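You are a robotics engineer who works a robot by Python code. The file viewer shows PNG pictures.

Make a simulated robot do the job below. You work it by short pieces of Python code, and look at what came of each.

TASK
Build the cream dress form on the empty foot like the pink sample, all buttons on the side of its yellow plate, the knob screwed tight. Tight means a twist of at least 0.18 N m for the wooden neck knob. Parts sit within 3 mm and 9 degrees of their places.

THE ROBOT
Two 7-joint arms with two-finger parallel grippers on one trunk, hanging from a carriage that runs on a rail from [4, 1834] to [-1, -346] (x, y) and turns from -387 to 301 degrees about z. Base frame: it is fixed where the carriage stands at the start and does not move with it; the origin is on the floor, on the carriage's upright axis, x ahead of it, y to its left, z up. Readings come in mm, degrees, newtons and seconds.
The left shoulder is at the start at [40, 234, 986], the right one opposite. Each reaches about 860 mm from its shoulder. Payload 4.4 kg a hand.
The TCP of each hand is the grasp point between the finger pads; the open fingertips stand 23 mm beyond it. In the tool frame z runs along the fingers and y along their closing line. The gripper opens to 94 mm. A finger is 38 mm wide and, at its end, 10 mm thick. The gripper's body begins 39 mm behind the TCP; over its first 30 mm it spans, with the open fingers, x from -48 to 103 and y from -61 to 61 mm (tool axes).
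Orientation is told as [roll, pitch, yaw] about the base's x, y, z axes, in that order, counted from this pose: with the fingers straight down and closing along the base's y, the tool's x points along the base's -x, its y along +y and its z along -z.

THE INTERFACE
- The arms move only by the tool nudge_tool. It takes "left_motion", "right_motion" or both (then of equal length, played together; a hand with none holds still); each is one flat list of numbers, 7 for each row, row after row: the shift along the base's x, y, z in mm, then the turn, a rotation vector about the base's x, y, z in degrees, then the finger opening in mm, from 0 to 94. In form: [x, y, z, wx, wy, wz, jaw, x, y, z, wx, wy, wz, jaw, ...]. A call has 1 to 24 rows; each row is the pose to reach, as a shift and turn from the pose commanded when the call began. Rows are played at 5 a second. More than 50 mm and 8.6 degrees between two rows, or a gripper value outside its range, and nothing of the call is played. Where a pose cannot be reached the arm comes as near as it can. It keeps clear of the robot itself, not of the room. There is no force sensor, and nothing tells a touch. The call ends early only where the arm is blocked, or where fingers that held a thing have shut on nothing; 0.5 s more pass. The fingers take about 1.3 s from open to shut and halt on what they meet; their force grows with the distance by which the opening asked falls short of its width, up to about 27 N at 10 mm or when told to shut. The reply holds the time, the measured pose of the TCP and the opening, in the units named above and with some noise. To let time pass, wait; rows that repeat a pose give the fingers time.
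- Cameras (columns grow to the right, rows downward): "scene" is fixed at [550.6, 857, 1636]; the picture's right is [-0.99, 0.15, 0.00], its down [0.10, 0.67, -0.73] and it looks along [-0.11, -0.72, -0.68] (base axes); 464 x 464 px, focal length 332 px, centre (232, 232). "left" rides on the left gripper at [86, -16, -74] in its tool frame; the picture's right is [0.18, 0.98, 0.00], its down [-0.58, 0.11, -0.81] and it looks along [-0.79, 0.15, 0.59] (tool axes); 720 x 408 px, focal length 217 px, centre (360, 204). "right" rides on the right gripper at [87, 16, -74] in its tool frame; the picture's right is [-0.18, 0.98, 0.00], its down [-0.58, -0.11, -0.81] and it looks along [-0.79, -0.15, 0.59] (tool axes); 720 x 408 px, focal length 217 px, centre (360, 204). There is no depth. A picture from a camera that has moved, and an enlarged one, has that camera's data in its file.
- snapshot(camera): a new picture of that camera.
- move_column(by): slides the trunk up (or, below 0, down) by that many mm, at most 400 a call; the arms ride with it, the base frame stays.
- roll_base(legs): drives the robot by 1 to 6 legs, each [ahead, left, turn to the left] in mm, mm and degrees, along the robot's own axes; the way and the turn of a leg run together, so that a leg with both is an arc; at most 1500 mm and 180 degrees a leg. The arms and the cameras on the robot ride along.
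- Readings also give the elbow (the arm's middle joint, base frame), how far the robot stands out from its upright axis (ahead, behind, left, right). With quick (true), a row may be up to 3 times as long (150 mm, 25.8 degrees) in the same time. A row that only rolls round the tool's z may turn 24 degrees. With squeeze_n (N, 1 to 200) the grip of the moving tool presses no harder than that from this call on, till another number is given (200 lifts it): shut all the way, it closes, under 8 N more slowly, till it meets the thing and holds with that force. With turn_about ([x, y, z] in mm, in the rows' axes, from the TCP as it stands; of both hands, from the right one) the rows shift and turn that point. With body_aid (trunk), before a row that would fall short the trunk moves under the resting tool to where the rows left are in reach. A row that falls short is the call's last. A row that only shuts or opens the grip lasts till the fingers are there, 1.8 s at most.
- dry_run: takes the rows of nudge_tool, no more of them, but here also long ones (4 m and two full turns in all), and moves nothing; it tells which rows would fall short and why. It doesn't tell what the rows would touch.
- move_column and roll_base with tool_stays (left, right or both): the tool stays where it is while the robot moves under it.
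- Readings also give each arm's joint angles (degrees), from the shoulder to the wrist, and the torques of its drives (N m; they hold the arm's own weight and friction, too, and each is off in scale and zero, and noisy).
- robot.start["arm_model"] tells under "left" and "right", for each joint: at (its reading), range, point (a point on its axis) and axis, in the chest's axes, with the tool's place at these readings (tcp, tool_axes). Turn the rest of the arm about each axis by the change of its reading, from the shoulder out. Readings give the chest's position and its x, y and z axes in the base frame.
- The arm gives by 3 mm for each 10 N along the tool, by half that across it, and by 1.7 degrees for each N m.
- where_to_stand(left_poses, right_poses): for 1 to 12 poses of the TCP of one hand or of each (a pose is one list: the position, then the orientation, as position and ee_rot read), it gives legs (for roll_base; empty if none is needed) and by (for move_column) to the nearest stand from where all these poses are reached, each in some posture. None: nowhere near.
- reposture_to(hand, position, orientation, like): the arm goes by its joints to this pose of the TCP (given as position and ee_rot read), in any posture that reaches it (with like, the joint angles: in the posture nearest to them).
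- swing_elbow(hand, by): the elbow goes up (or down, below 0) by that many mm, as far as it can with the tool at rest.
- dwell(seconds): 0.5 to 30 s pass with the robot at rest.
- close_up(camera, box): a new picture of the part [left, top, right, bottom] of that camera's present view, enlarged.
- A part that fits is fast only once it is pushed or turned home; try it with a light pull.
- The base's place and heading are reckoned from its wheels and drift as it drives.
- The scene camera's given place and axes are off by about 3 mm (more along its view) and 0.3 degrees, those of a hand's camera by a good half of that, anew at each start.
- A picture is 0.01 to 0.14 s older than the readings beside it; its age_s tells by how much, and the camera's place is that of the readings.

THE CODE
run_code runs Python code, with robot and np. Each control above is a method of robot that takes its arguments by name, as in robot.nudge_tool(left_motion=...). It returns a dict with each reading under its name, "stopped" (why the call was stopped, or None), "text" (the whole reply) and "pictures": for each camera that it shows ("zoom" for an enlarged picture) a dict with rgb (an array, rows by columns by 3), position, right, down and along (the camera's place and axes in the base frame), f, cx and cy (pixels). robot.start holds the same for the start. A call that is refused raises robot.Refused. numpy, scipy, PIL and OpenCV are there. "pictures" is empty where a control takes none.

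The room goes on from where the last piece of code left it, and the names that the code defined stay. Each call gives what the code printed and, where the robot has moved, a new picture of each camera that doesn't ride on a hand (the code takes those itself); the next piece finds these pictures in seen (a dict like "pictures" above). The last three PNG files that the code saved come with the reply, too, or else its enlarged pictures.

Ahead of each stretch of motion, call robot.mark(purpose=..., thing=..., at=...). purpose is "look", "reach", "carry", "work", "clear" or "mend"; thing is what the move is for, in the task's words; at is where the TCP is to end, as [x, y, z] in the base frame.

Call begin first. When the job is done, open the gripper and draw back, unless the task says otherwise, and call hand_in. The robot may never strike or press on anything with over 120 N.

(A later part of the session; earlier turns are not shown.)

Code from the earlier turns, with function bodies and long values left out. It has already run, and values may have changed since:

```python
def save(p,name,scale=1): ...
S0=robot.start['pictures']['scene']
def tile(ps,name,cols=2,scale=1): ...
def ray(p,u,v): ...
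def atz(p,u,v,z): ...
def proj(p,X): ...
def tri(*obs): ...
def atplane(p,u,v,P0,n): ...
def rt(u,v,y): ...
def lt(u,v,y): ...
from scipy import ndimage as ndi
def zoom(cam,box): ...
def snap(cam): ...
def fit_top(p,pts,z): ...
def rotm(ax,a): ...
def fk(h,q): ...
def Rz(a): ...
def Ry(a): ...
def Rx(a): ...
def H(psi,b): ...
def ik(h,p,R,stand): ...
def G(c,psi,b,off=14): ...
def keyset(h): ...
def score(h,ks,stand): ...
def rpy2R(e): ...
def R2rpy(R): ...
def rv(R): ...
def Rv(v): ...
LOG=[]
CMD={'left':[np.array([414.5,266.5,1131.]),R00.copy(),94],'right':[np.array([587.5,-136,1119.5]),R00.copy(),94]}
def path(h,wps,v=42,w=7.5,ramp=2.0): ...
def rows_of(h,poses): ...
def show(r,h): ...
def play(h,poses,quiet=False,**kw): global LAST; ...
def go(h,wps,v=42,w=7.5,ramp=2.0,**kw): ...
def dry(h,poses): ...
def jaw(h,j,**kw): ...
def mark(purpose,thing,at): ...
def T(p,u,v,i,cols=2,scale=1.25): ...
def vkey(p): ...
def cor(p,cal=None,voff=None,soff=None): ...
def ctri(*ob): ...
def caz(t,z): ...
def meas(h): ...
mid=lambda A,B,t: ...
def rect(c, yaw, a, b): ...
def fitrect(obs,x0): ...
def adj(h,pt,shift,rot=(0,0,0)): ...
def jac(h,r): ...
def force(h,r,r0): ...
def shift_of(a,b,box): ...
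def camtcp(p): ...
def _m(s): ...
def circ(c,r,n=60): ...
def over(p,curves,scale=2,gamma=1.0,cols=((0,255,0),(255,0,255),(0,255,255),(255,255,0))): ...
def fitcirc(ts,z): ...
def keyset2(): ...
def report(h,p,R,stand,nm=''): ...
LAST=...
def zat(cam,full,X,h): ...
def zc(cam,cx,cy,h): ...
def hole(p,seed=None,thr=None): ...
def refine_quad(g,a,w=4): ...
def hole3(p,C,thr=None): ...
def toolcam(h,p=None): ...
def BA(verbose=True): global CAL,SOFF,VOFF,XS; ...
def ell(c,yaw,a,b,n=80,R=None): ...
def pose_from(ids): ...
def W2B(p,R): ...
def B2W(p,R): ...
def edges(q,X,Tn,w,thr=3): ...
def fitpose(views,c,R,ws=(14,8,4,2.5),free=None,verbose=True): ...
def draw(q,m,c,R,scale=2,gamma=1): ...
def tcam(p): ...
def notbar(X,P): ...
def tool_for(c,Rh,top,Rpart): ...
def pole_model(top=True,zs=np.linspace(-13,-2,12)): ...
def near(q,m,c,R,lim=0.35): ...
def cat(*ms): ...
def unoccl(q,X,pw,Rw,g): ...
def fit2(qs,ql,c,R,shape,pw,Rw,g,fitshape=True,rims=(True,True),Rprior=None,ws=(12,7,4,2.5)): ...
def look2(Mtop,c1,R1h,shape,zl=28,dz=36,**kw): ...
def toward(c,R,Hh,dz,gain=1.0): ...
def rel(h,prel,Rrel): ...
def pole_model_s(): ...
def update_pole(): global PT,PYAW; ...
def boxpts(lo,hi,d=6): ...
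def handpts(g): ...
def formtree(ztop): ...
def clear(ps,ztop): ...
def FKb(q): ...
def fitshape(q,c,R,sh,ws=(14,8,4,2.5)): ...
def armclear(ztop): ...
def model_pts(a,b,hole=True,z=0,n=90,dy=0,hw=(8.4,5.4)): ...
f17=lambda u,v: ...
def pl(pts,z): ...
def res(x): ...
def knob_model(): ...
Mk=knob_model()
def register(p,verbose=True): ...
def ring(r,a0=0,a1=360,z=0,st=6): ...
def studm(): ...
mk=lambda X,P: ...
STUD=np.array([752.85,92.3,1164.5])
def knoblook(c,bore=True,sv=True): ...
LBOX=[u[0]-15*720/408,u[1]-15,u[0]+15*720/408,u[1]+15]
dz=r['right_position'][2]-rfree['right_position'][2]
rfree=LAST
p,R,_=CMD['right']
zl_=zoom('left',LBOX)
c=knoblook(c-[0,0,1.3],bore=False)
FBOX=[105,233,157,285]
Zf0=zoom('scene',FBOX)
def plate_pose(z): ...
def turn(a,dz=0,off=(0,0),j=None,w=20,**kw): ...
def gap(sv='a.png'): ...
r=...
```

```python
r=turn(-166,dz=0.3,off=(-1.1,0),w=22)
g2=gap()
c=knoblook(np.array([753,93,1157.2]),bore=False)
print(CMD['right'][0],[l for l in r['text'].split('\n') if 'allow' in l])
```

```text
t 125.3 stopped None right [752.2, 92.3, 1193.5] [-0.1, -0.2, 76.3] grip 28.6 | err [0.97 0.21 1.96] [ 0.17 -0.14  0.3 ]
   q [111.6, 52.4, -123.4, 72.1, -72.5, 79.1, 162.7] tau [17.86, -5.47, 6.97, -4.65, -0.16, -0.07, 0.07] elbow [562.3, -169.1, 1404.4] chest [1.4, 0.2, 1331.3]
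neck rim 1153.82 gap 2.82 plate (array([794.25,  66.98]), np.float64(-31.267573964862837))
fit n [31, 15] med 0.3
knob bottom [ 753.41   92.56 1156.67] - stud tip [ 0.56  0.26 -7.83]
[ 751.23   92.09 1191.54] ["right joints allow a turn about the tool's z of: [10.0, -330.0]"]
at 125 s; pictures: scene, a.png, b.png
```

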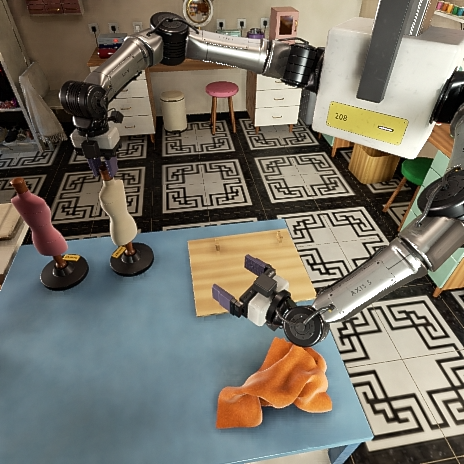

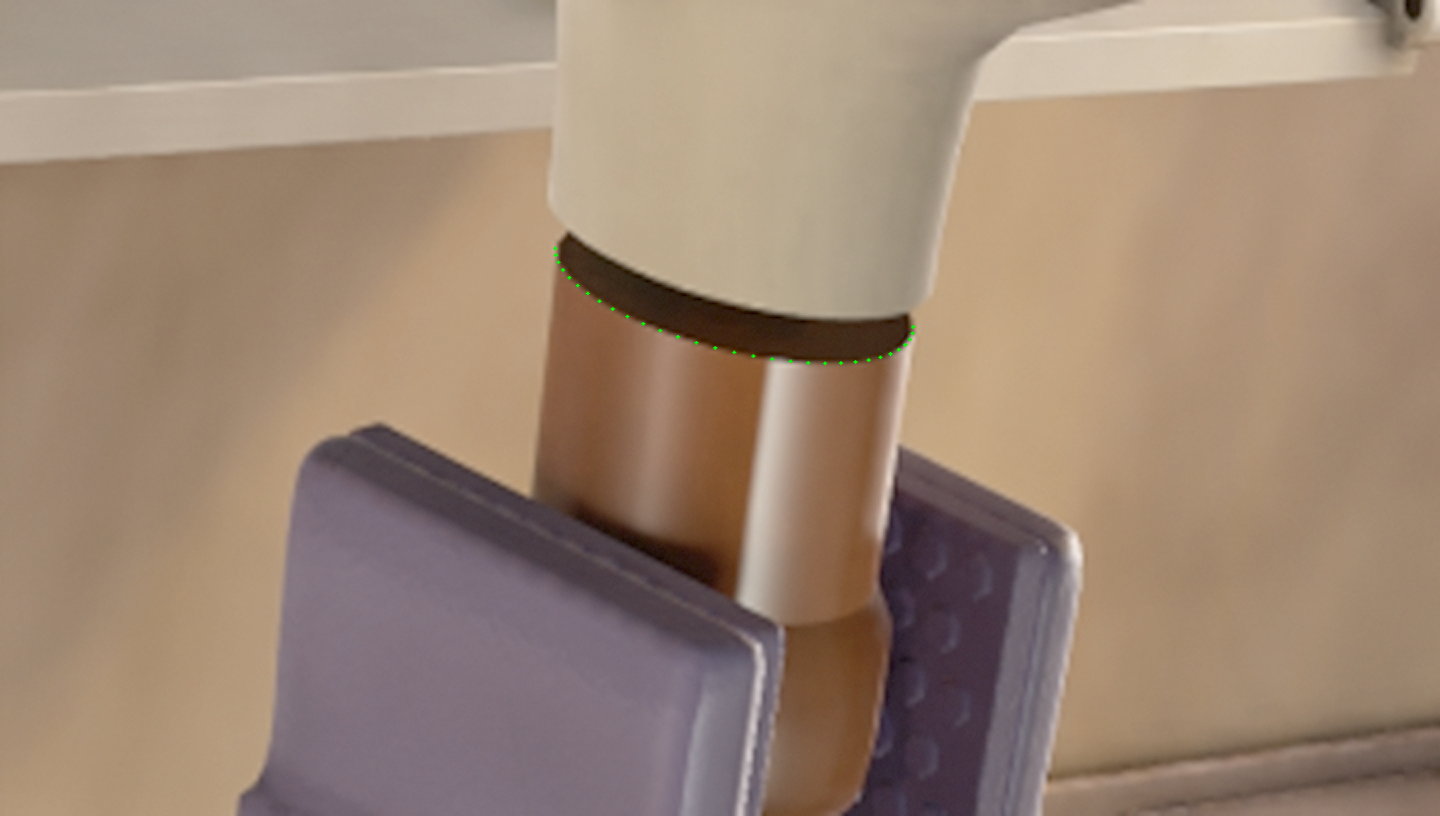

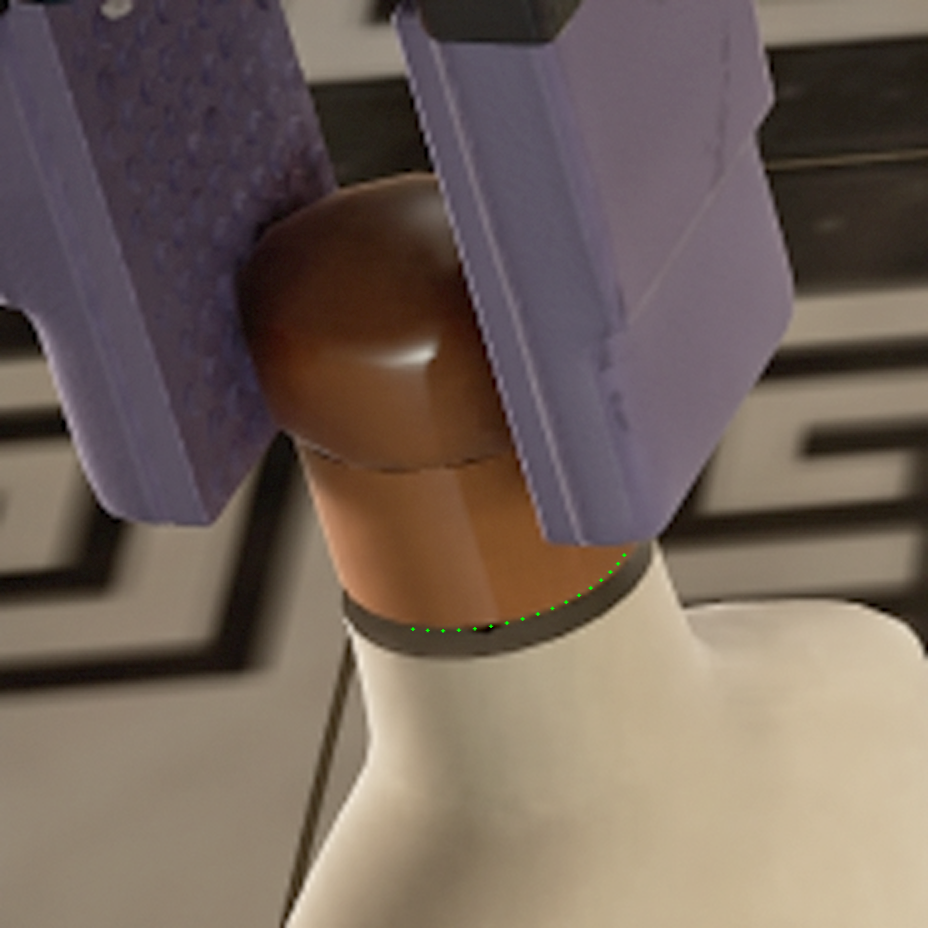

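```python
AX=np.array([750.95,92.9])
def rewind(a,dz=0):
    jaw('right',42,quiet=True)
    p,R,j0=CMD['right'];n=int(np.ceil(a/23.5+1.2));t=np.arange(1,n+1);ta=1.2;vm=1/(n-ta)
    s=np.where(t<ta,vm*t*t/(2*ta),np.where(t>n-ta,1-vm*(n-t)**2/(2*ta),vm*(t-ta/2)));d=np.r_[AX-p[:2],dz]
    return play('right',[(p+d*x,Rz(a*x)@R,j0) for x in s])
def inhand(sv='b.png'):
    z=zc('right',362,145,62);c_,R_=fitpose([(tcam(z),Mk,notbar)],np.array([2.2,.3,31]),H(0,90).T,ws=(14,8,4,2),free=[0,1,2,5]);print('knob in hand',c_,rv(H(0,90)@R_)[2].round(1))
    if sv: save({'rgb':draw(tcam(z),Mk,c_,R_,2,.6)},sv)
    return c_,rv(H(0,90)@R_)[2]
r=rewind(330,dz=1.0);c_,a_=inhand();ga=gap()
if abs(c_[1])<2 and abs(ga-g2)<.3:
    jaw('right',0,quiet=True)
    r=turn(-330,dz=-1.5,w=23);g3=gap();inhand()
    if g2-g3>0.6:
        r=rewind(330,dz=0.6);c_,a_=inhand()
        jaw('right',0,quiet=True)
        r=turn(-330,dz=-1.5,w=23);g4=gap();inhand()
```

```text
t 129.8 stopped None right [750.3, 92.7, 1192.5] [0.0, -0.1, 46.4] grip 42.1 | err [-0.65 -0.2  -0.04] [ 0.07 -0.07  0.4 ]
   q [102.0, 54.8, -106.2, 72.1, -81.5, 86.0, -165.5] tau [20.28, -3.4, 8.77, -3.76, -0.21, 0.0, 0.12] elbow [566.4, -177.2, 1369.1] chest [1.1, 0.2, 1331.4]
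fit n [8] med 0.17
knob in hand [11.68 -0.24 21.57] -48.2
neck rim 1153.52 gap 2.78 plate (array([794.27,  66.99]), np.float64(-31.25573522583806))
t 135.0 stopped None right [752.1, 92.6, 1191.2] [0.0, 0.0, 75.6] grip 28.0 | err [ 1.15 -0.3   0.16] [ 0.  -0.  -0.4]
   q [110.8, 52.4, -122.4, 71.9, -73.0, 79.5, 163.5] tau [18.79, -6.33, 7.56, -4.73, 0.24, 0.23, 0.19] elbow [561.5, -169.5, 1402.1] chest [1.4, 0.2, 1331.3]
neck rim 1153.86 gap 1.86 plate (array([794.26,  66.98]), np.float64(-31.274763377527883))
fit n [30] med 0.19
knob in hand [ 7.07  1.19 26.75] 0.3
t 139.6 stopped None right [750.8, 93.4, 1190.6] [0.0, 0.1, 46.4] grip 42.1 | err [-0.15  0.5  -1.04] [-0.07  0.07  0.4 ]
   q [102.1, 54.7, -106.6, 71.9, -81.3, 86.0, -165.6] tau [19.92, -2.87, 8.44, -3.67, -0.18, -0.1, 0.09] elbow [565.2, -177.5, 1374.5] chest [1.2, 0.3, 1331.0]
fit n [35] med 0.23
knob in hand [ 7.47 -1.59 26.58] -0.7
t 144.1 stopped None right [749.9, 93.1, 1189.8] [-0.3, -0.1, 75.8] grip 28.1 | err [-1.05  0.2  -0.34] [ 0.02 -0.32 -0.2 ]
   q [111.0, 52.5, -122.7, 72.5, -73.3, 79.0, 163.8] tau [20.19, -5.38, 8.06, -4.54, -0.02, 0.03, 0.07] elbow [561.1, -163.6, 1402.0] chest [1.2, 0.2, 1331.7]
neck rim 1154.1 gap 0.9 plate (array([794.23,  66.97]), np.float64(-31.29023878814921))
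fit n [31] med 0.23
knob in hand [ 5.69  1.11 27.21] -0.2
at 144 s; pictures: scene, a.png, b.png
```

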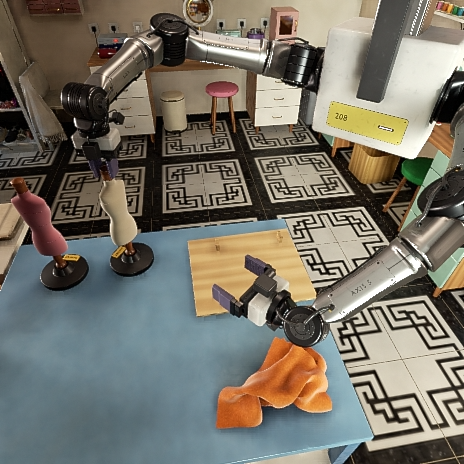

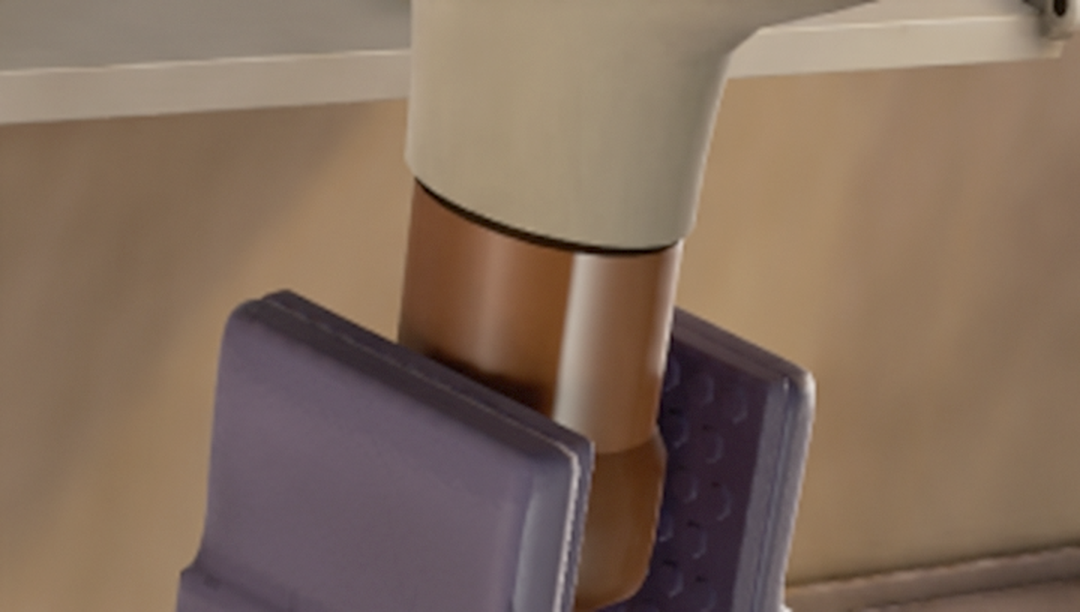

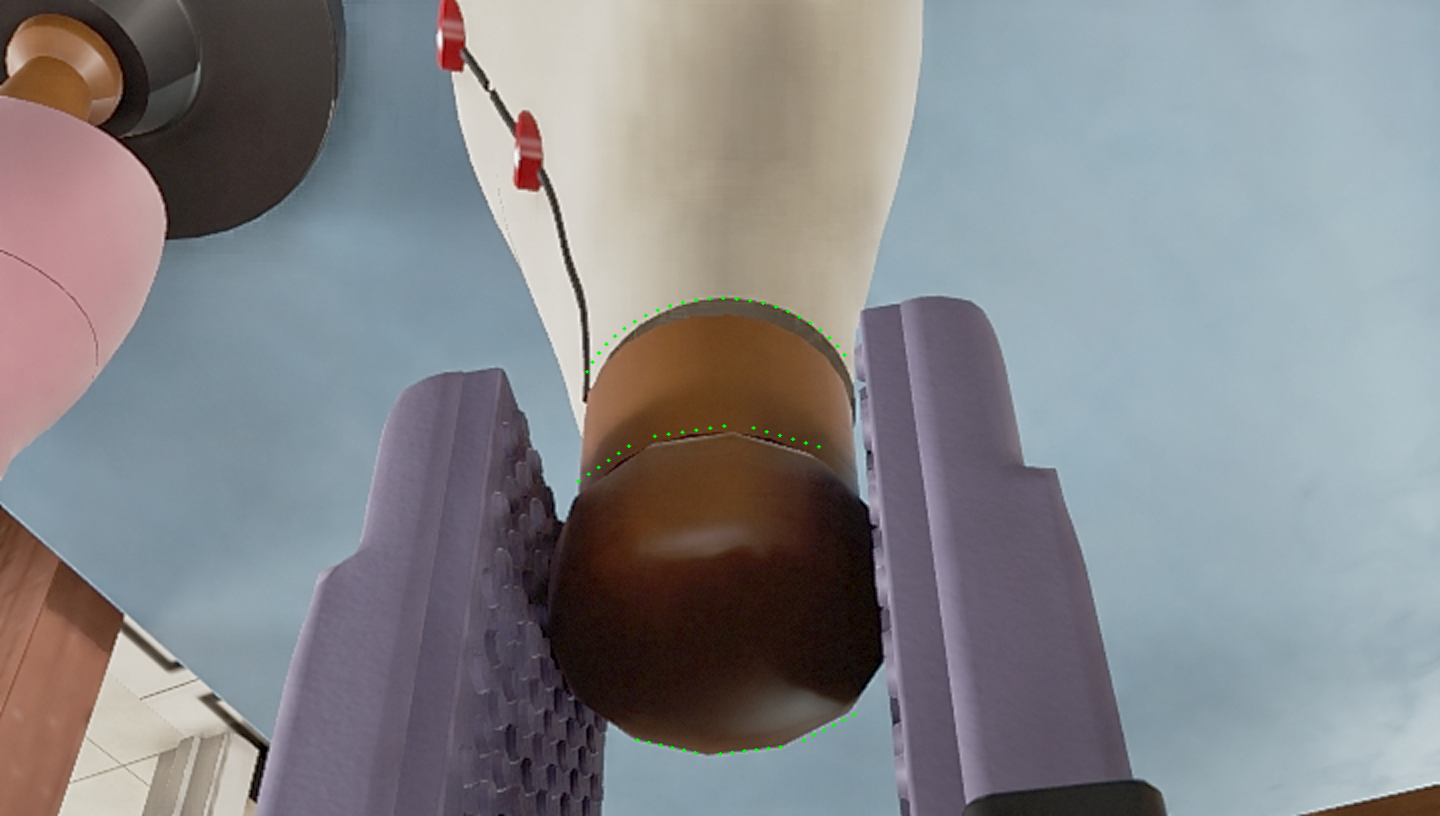

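```python
print('J7 baseline',np.mean([l[2]['right_joint torques'][6] for l in LOG[-25:]]),np.std([l[2]['right_joint torques'][6] for l in LOG[-25:]]))
r=rewind(330,dz=0.3)
jaw('right',0,quiet=True)
r=turn(-257,dz=-1.9,w=23);g5=gap()
Rf=snap('right');save(Rf,'b.png',2)
Zh0=zc('right',362,150,42);save(zc('right',362,60,60),'c.png',1.5);Zbody0=zat('scene',S0,[753,92,1050],45)
```

```text
J7 baseline 0.11040000000000001 0.0343487991056456
t 148.6 stopped None right [750.4, 92.6, 1190.1] [0.1, 0.0, 46.2] grip 42.3 | err [-0.55 -0.3  -0.34] [0.07 0.07 0.2 ]
   q [101.6, 54.9, -106.0, 72.0, -81.6, 86.0, -165.5] tau [19.91, -4.09, 8.43, -3.74, -0.15, -0.03, 0.19] elbow [565.3, -175.5, 1371.4] chest [1.1, 0.2, 1331.3]
t 152.6 stopped None right [750.8, 92.7, 1190.2] [0.1, 0.2, 148.9] grip 28.0 | err [-0.15 -0.2   1.66] [-0.19 -0.12 -0.1 ]
   q [108.2, 53.3, -117.8, 72.1, -75.7, 81.4, 91.0] tau [19.67, -5.44, 7.19, -4.37, -0.05, 0.13, 0.06] elbow [563.7, -172.5, 1391.1] chest [1.3, 0.1, 1330.9]
neck rim 1154.02 gap 0.48 plate (array([794.22,  66.97]), np.float64(-31.299972654340664))
at 153 s; pictures: scene, a.png, b.png, c.png
```

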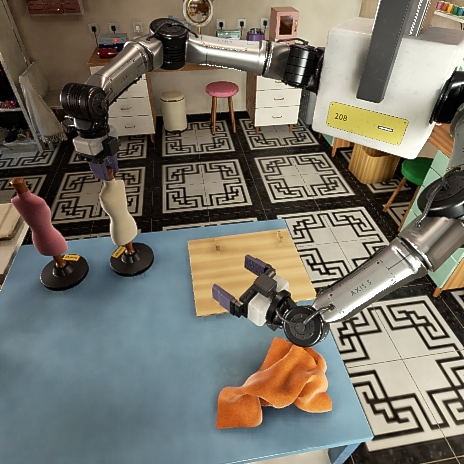

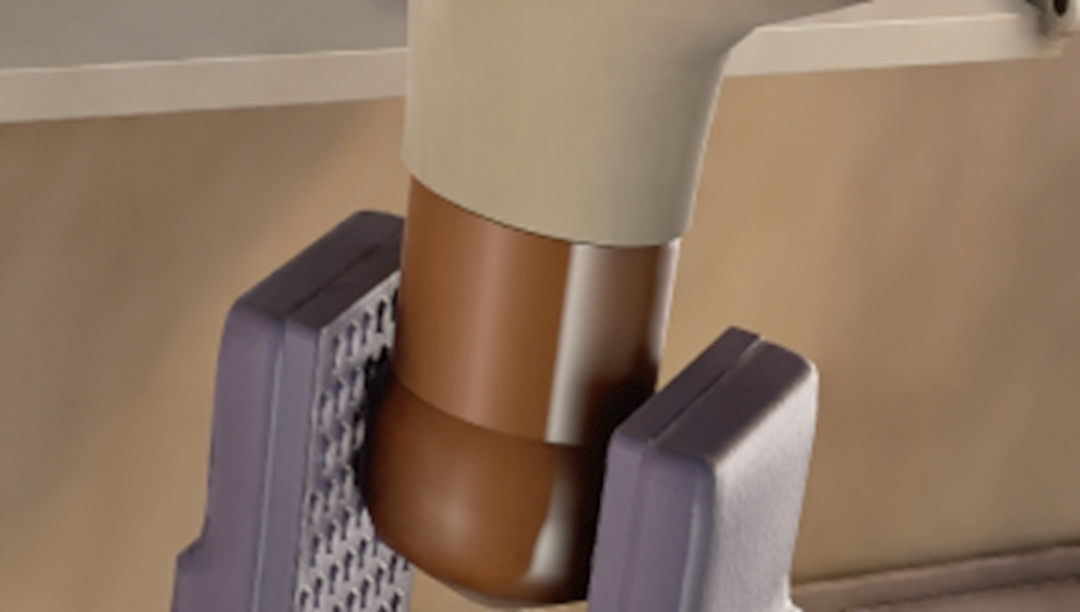

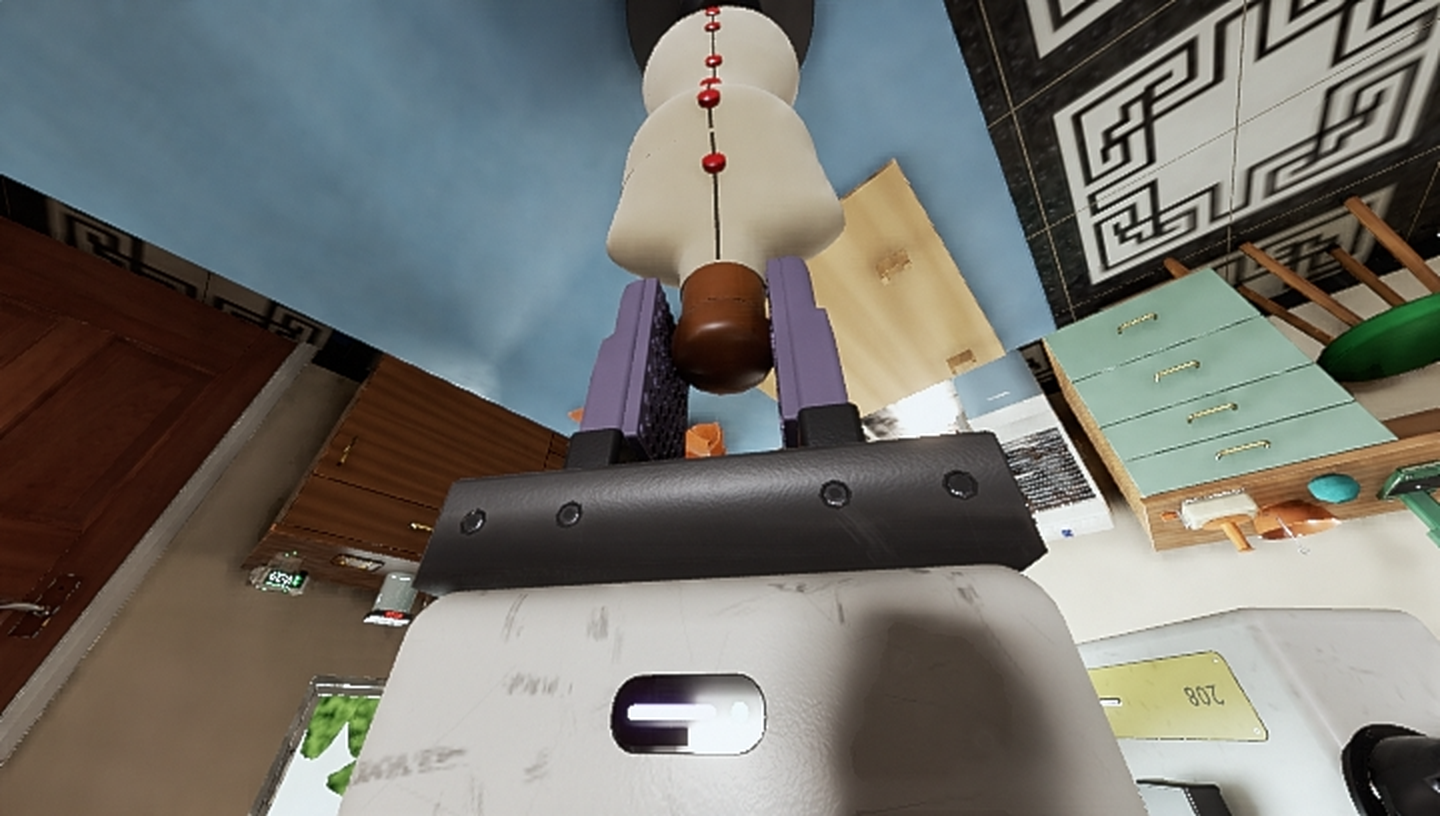

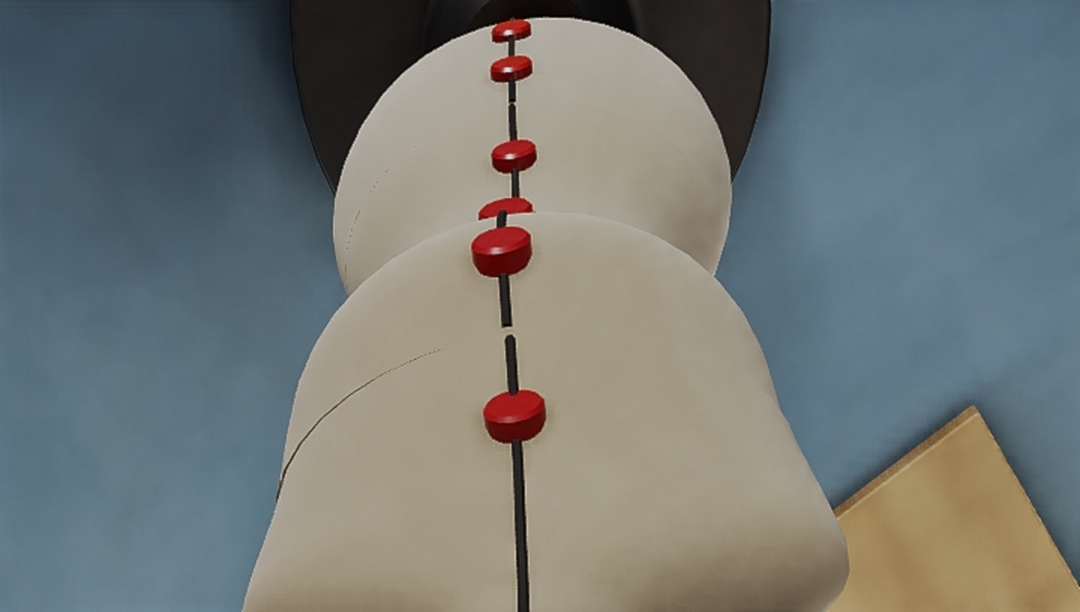

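```python
def state(tag=''):
    z=zc('right',362,150,42);zb=zat('scene',S0,[753,92,1050],45);pp=plate_pose(zoom('scene',FBOX))
    print(tag,'J7',LAST['right_joint angles'][6],'twist',round(LAST['right_joint torques'][6]-0.11,2),'grip',LAST['right_grip_width'],'plate',pp[0],pp[1].round(2))
    return z,pp[1],LAST['right_joint torques'][6]-0.11
ims=[Zh0]
for a,dz in ((-30,-2.5),(-22,-.1),(-21,-.1)):
    r=turn(a,dz=dz,w=10);z,pa,tw=state();ims.append(z)
    if tw>0.2 or abs(pa+31.3)>1: break
tile(ims,'b.png',2,1.25);gap()
```

```text
t 153.9 stopped None right [752.8, 92.9, 1189.0] [0.1, 0.1, 119.3] grip 28.0 | err [1.85 0.   2.96] [-0.14  0.04  0.3 ]
   q [108.4, 53.0, -118.4, 71.8, -75.1, 81.1, 120.5] tau [16.55, -4.59, 5.5, -3.87, -0.25, -0.25, 0.16] elbow [564.8, -170.8, 1393.0] chest [1.4, -0.7, 1330.9]
 J7 120.5 twist 0.05 grip 28.0 plate [794.25  66.98] -31.28
t 155.1 stopped None right [752.8, 93.0, 1188.9] [0.0, -0.2, 96.9] grip 28.0 | err [1.85 0.1  2.96] [ 0.2   0.02 -0.1 ]
   q [109.9, 52.7, -121.0, 71.9, -73.7, 79.7, 142.3] tau [16.31, -5.56, 5.69, -3.86, -0.25, -0.2, 0.12] elbow [562.4, -170.5, 1396.9] chest [1.3, -0.7, 1330.6]
 J7 142.3 twist 0.01 grip 28.0 plate [794.26  66.98] -31.27
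t 156.2 stopped None right [752.6, 93.2, 1188.8] [-0.2, -0.3, 75.8] grip 28.0 | err [1.65 0.3  2.96] [ 0.24 -0.27 -0.2 ]
   q [110.4, 52.6, -121.8, 72.2, -73.4, 79.2, 163.5] tau [16.34, -4.61, 5.67, -3.89, -0.07, -0.07, 0.14] elbow [558.6, -167.6, 1400.7] chest [1.4, -0.7, 1330.6]
 J7 163.5 twist 0.03 grip 28.0 plate [794.26  67.  ] -31.25
neck rim 1153.62 gap 0.62 plate (array([794.26,  67.  ]), np.float64(-31.248492608021206))
at 156 s; pictures: scene, b.png, a.png
```

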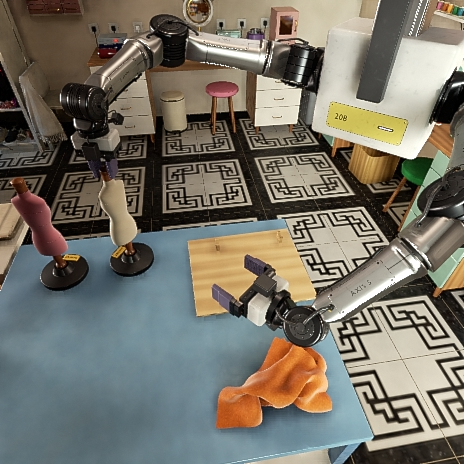

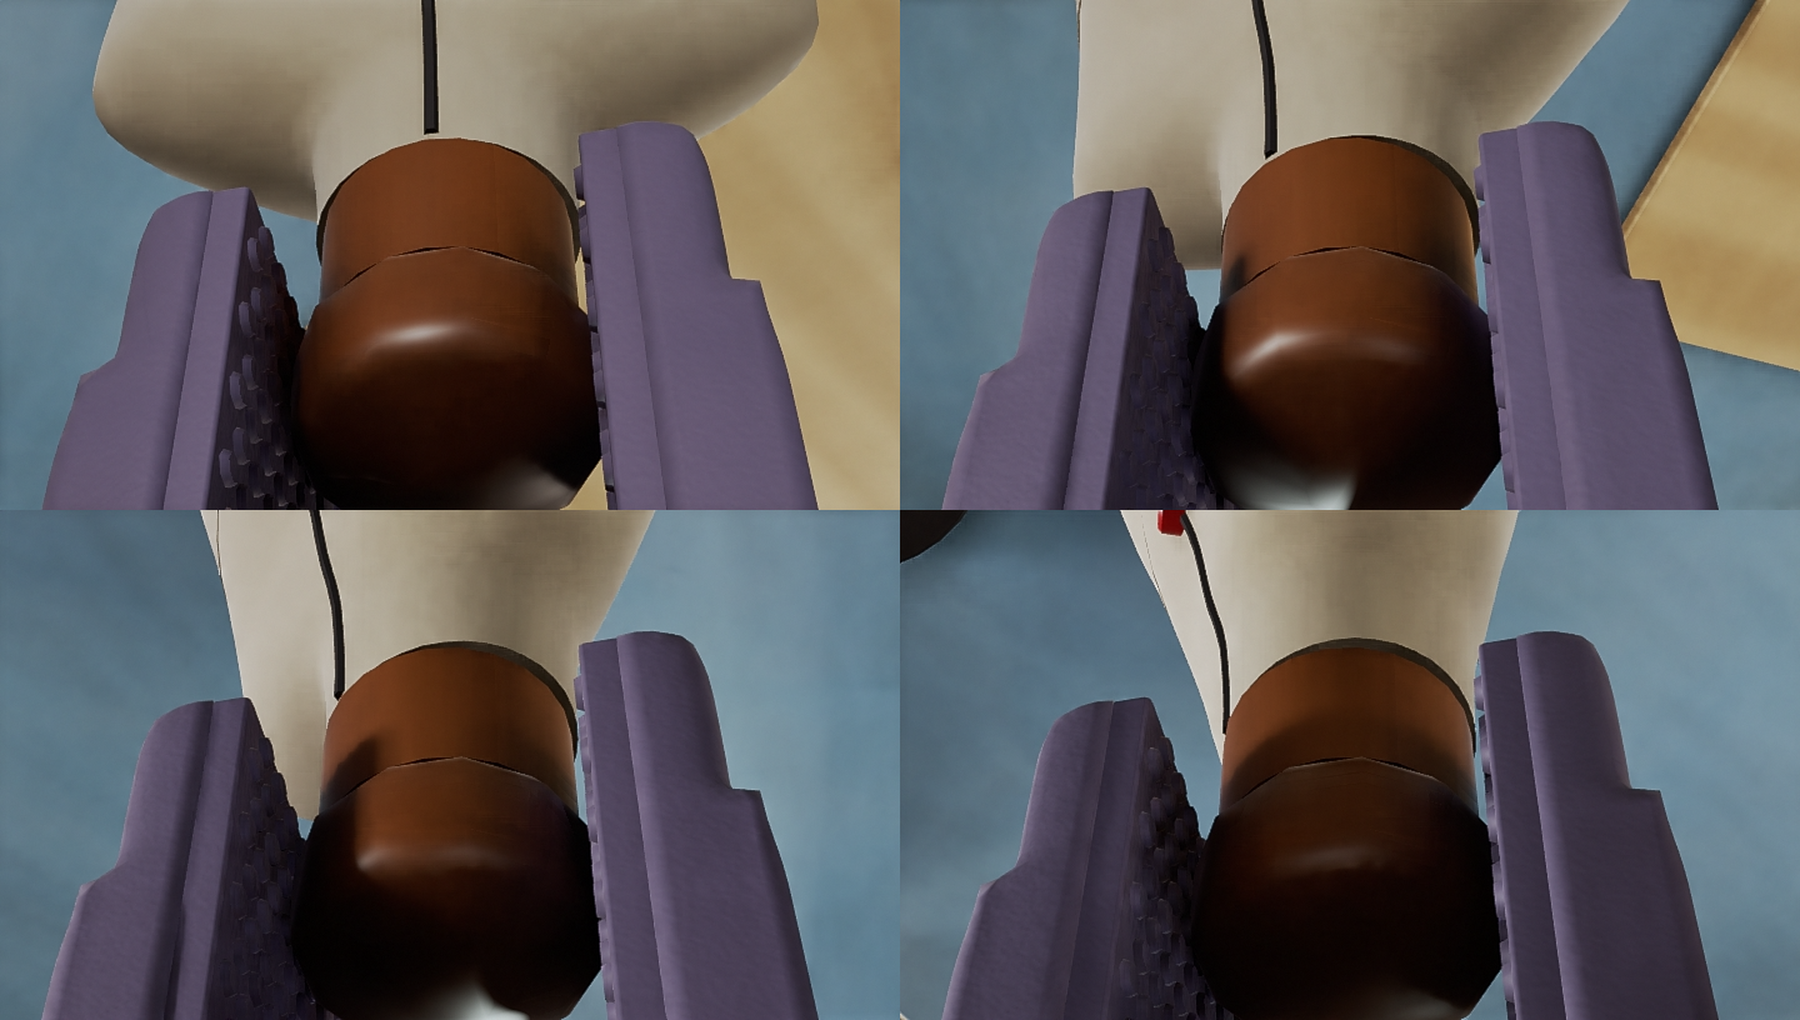

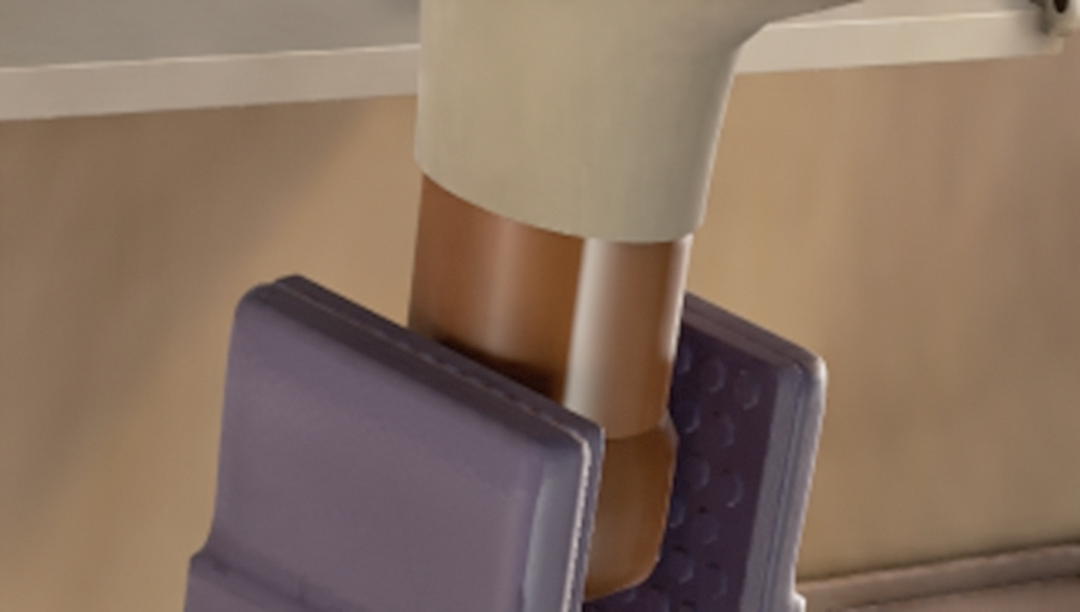

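```python
r=rewind(270,dz=2.5)
jaw('right',0,quiet=True)
ims=[state()[0]]
for i in range(10):
    r=turn(-25,dz=-3.5 if i==0 else -.07,w=10,quiet=True);z,pa,tw=state();ims.append(z)
    if tw>0.16 or abs(pa+31.3)>1: break
show(r,'right')
tile([ims[0]]+ims[-3:],'b.png',2,1.25);gap()
```

```text
t 160.2 stopped None right [749.9, 91.3, 1188.2] [0.2, -0.3, -13.9] grip 42.3 | err [-1.05 -1.6  -0.14] [ 0.12 -0.34  0.1 ]
   q [102.0, 54.9, -106.9, 72.3, -81.4, 85.3, -105.2] tau [20.41, -3.04, 8.5, -3.81, -0.16, 0.02, 0.13] elbow [566.2, -176.9, 1372.2] chest [-1.2, -0.5, 1330.5]
 J7 -105.1 twist 0.01 grip 28.5 plate [794.26  67.  ] -31.25
 J7 -79.9 twist 0.01 grip 28.5 plate [794.25  67.  ] -31.25
 J7 -55.2 twist 0.09 grip 28.5 plate [794.25  67.  ] -31.25
 J7 -30.0 twist 0.0 grip 28.5 plate [794.23  66.97] -31.3
 J7 -5.3 twist 0.0 grip 28.5 plate [794.23  67.01] -31.25
 J7 19.6 twist 0.1 grip 28.5 plate [794.24  67.  ] -31.26
 J7 43.7 twist 0.26 grip 28.5 plate [794.23  67.  ] -31.27
t 168.4 stopped None right [752.6, 92.8, 1186.4] [0.2, 0.2, -163.4] grip 28.5 | err [ 1.65 -0.1   1.91] [-0.14 -0.25  0.6 ]
   q [106.4, 53.7, -114.8, 71.9, -77.4, 82.2, 43.7] tau [18.08, -4.37, 6.25, -4.07, -0.14, -0.13, 0.37] elbow [566.1, -170.7, 1385.7] chest [0.3, 0.1, 1331.1]
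neck rim 1153.56 gap 0.62 plate (array([794.22,  66.99]), np.float64(-31.28219648016469))
at 168 s; pictures: scene, b.png, a.png
```

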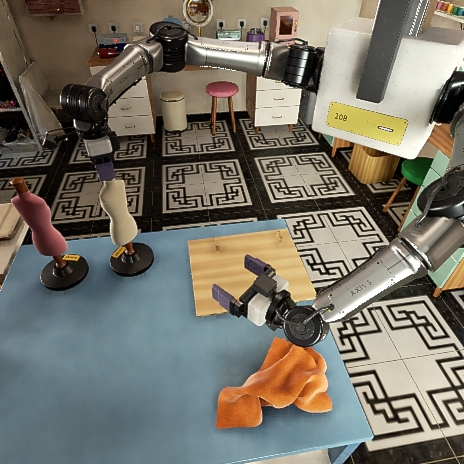

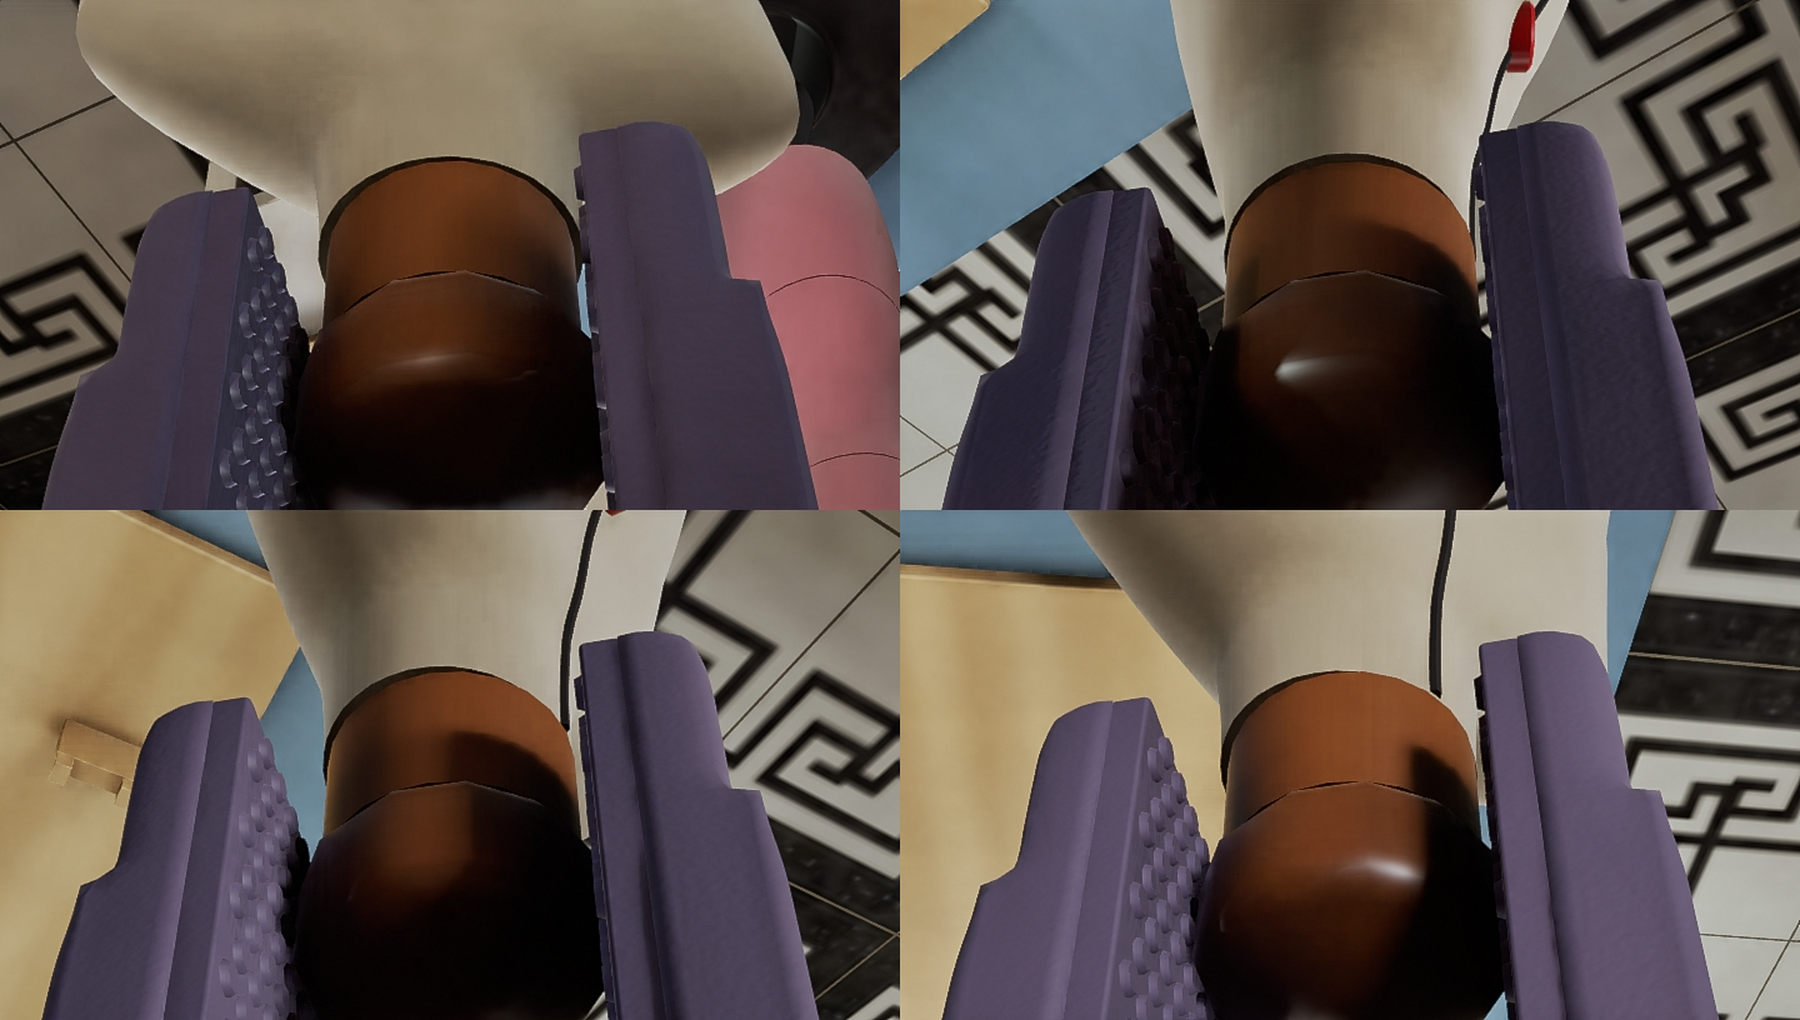

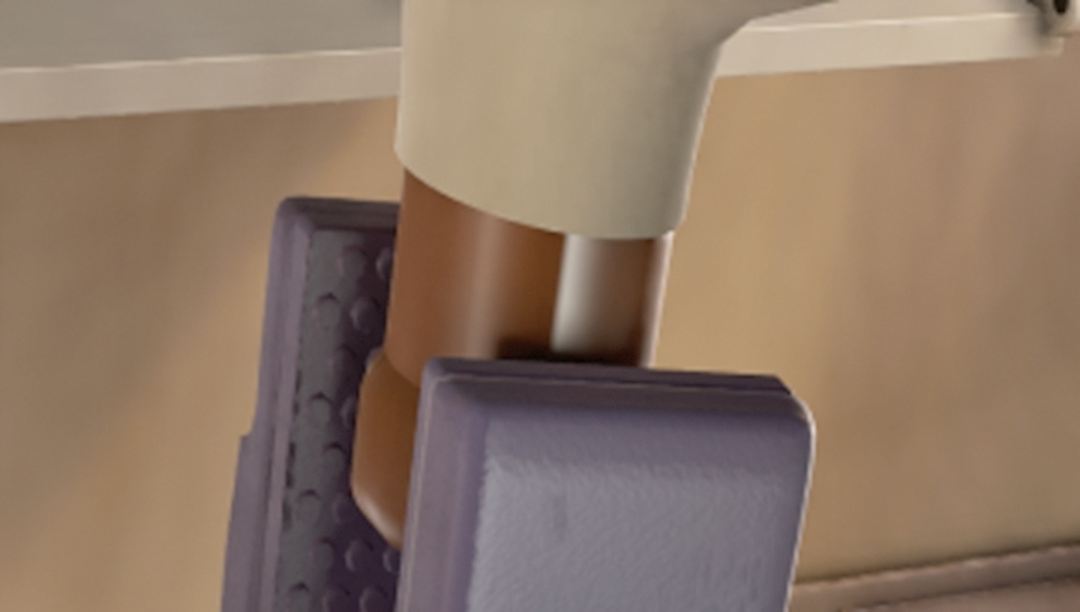

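```python
r=turn(-12,dz=-.05,w=6);z,pa,tw=state()
tile([ims[-1],z],'b.png',2,1.25)
save(zat('scene',S0,[753,92,1015],64),'a.png',2.5)
```

```text
t 169.6 stopped None right [752.1, 92.8, 1186.2] [-0.2, -0.1, -175.9] grip 28.3 | err [ 1.15 -0.1   1.76] [0.19 0.11 0.1 ]
   q [106.4, 53.7, -114.9, 71.9, -77.0, 82.1, 55.8] tau [17.74, -3.6, 6.51, -3.77, -0.06, 0.0, 0.41] elbow [566.1, -170.7, 1385.7] chest [0.3, 0.1, 1331.1]
 J7 55.8 twist 0.3 grip 28.3 plate [794.21  66.99] -31.29
at 170 s; pictures: scene, b.png, a.png
```

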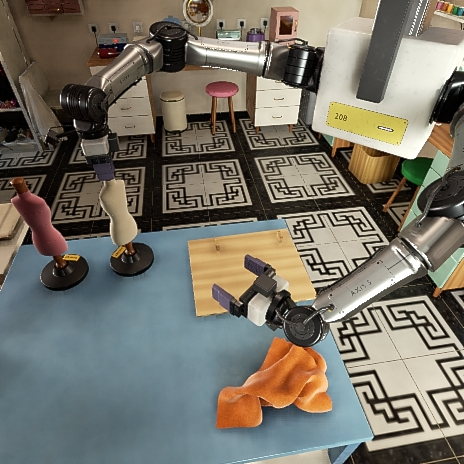

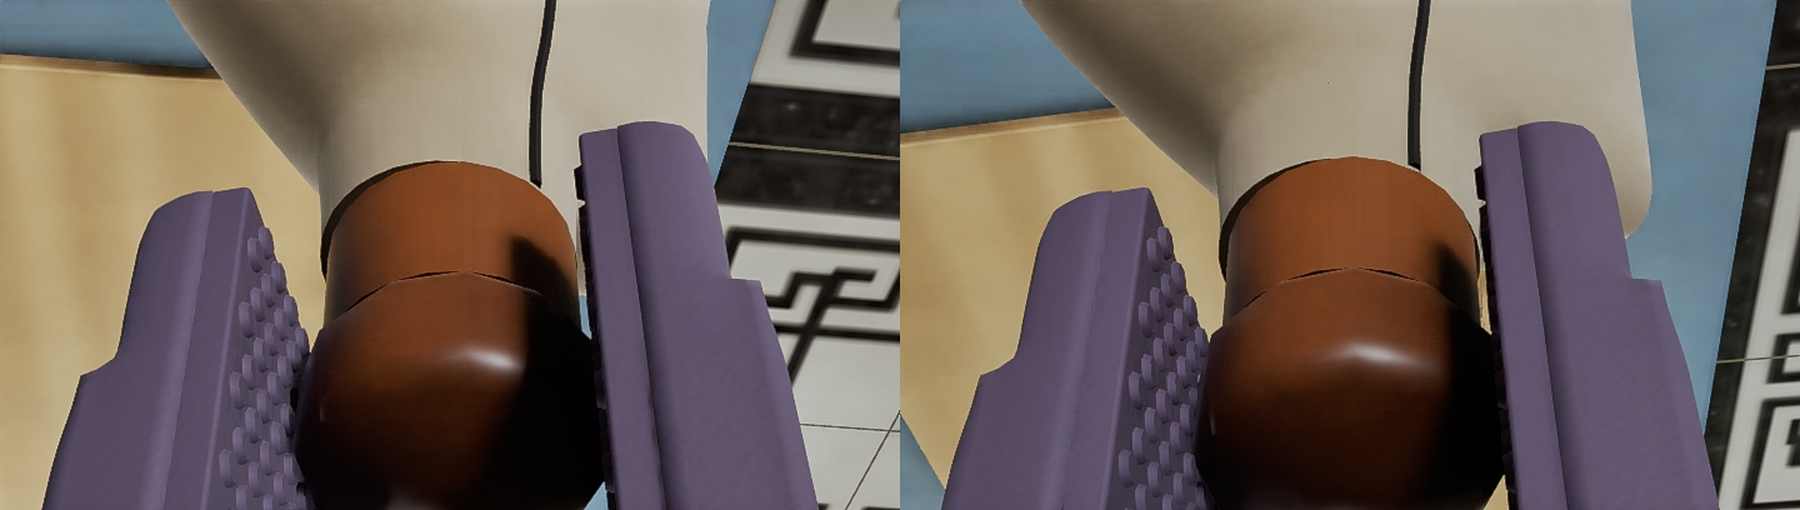

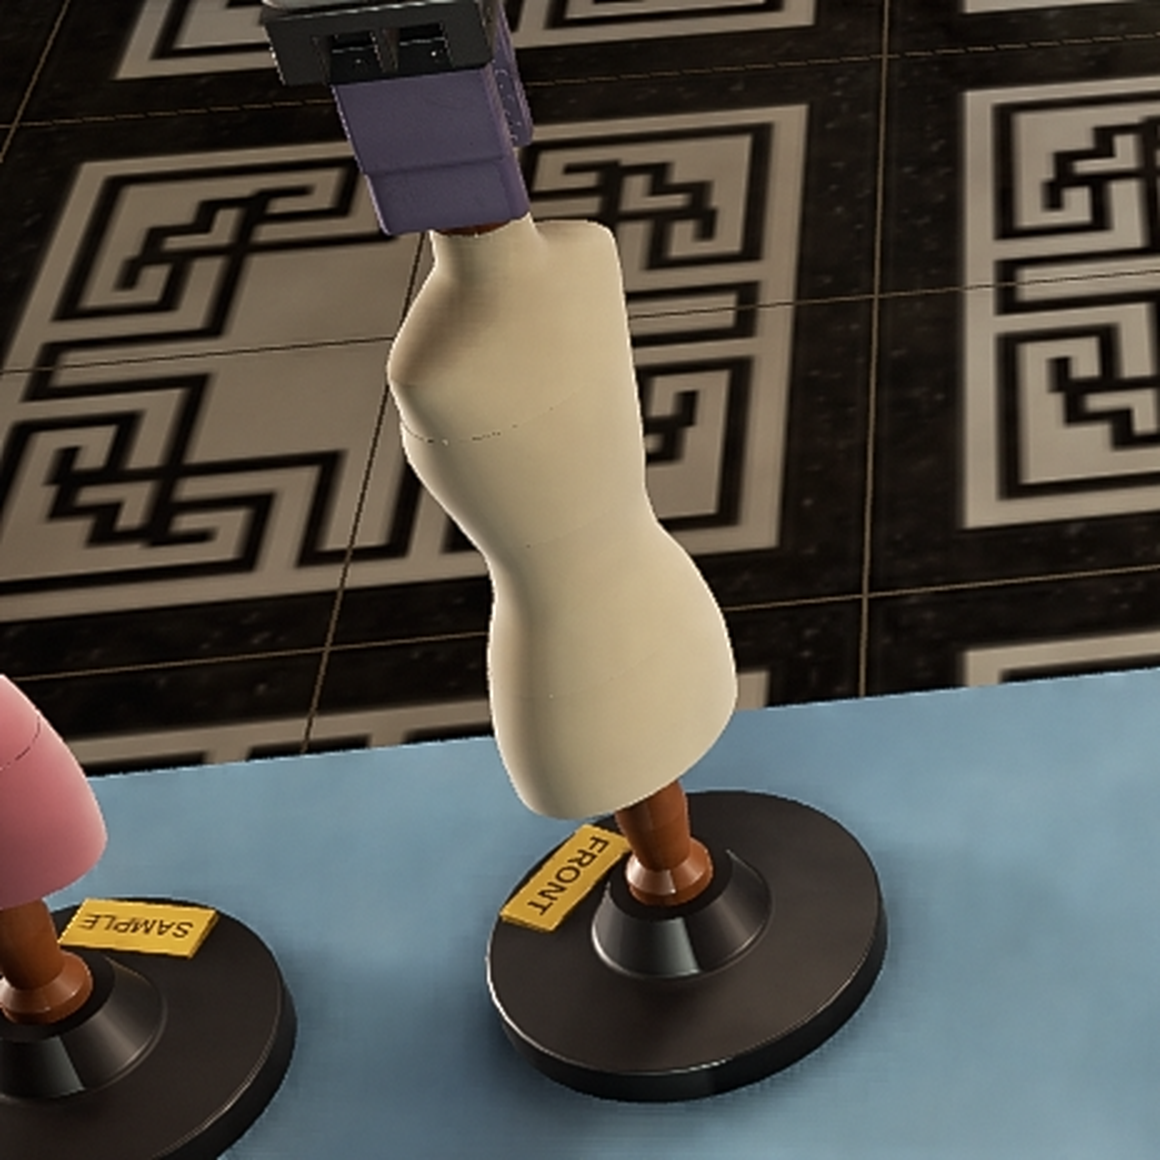

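```python
p,R,_=CMD['right'];pe=np.array([650,20,1270.])
mark('clear','wooden neck knob',pe)
r=jaw('right',55);Zrel=zc('right',362,150,42)
ps=path('right',[(p+[-2,-2,42],R,65),(pe,R,94)])
if dry('right',ps): r=play('right',ps)
Zend=zoom('scene',[0,145,170,315]);save(Zend,'a.png',3)
Rend=snap('right');save(Rend,'b.png',2)
Zb=zat('scene',S0,[753,92,1060],45)
cN,_=fitpose([(cor(Zb),ring(13,50,160),None)],[752.8,92.2,1153.6],np.eye(3),ws=(5,3,2),free=[0,1]);print('knob base',cN)
def arc(a,b,z,dy,yaw):
    m=model_pts(a,b,False,dy=dy);return near(cor(Zb),m,np.array([752.6,92.3,z]),Rz(yaw),0.25)
ch,Rh_=fitpose([(cor(Zb),arc(42.9,29.25,949,0,56),None)],[752.6,92.3,949],Rz(56),ws=(5,3,2),free=[0,1,5]);print('hip bottom',ch,rv(Rh_),'plate',plate_pose(zoom('scene',FBOX)))
yaw=rv(Rh_)[2]
tile([over(Zb,[ell([752.5,92.3,949],yaw,42.9,29.25),ell([752.6,92.3,999],yaw,39,27),ell([752.6,92.3,1054]+Rz(yaw)@[0,-1,0],yaw,32,23.5),ell([752.7,92.2,1099]+Rz(yaw)@[0,-2,0],yaw,40,25),ell([752.8,92.2,1154],yaw,14,13)],3)],'c.png',1)
```

```text
t 170.6 stopped None right [751.1, 93.8, 1183.7] [-0.2, -0.1, -175.9] grip 55.3 | err [ 0.15  0.9  -0.74] [0.19 0.11 0.1 ]
   q [106.1, 53.8, -114.9, 72.1, -77.1, 81.8, 56.0] tau [20.52, -4.03, 8.22, -4.2, -0.18, 0.0, 0.06] elbow [564.4, -174.4, 1385.5] chest [-0.2, 0.1, 1331.1]
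dry: 7 every row is in reach
t 172.4 stopped None right [650.0, 19.0, 1269.2] [-0.3, -0.1, -175.9] grip 92.9 | err [ 0.  -1.  -0.8] [0.29 0.12 0.1 ]
   q [121.4, 70.3, -113.1, 101.4, -78.6, 94.4, 70.1] tau [14.48, -9.23, 9.29, -4.19, -0.12, 0.12, 0.06] elbow [533.6, -284.0, 1403.2] chest [-0.2, 0.1, 1331.1]
fit n [19] med 0.03
knob base [ 753.76   92.03 1153.6 ]
fit n [34] med 0.09
hip bottom [752.82  92.43 949.  ] [ 0.    0.   55.82] plate (array([794.23,  67.03]), np.float64(-31.236560159554234))
at 172 s; pictures: scene, a.png, b.png, c.png
```

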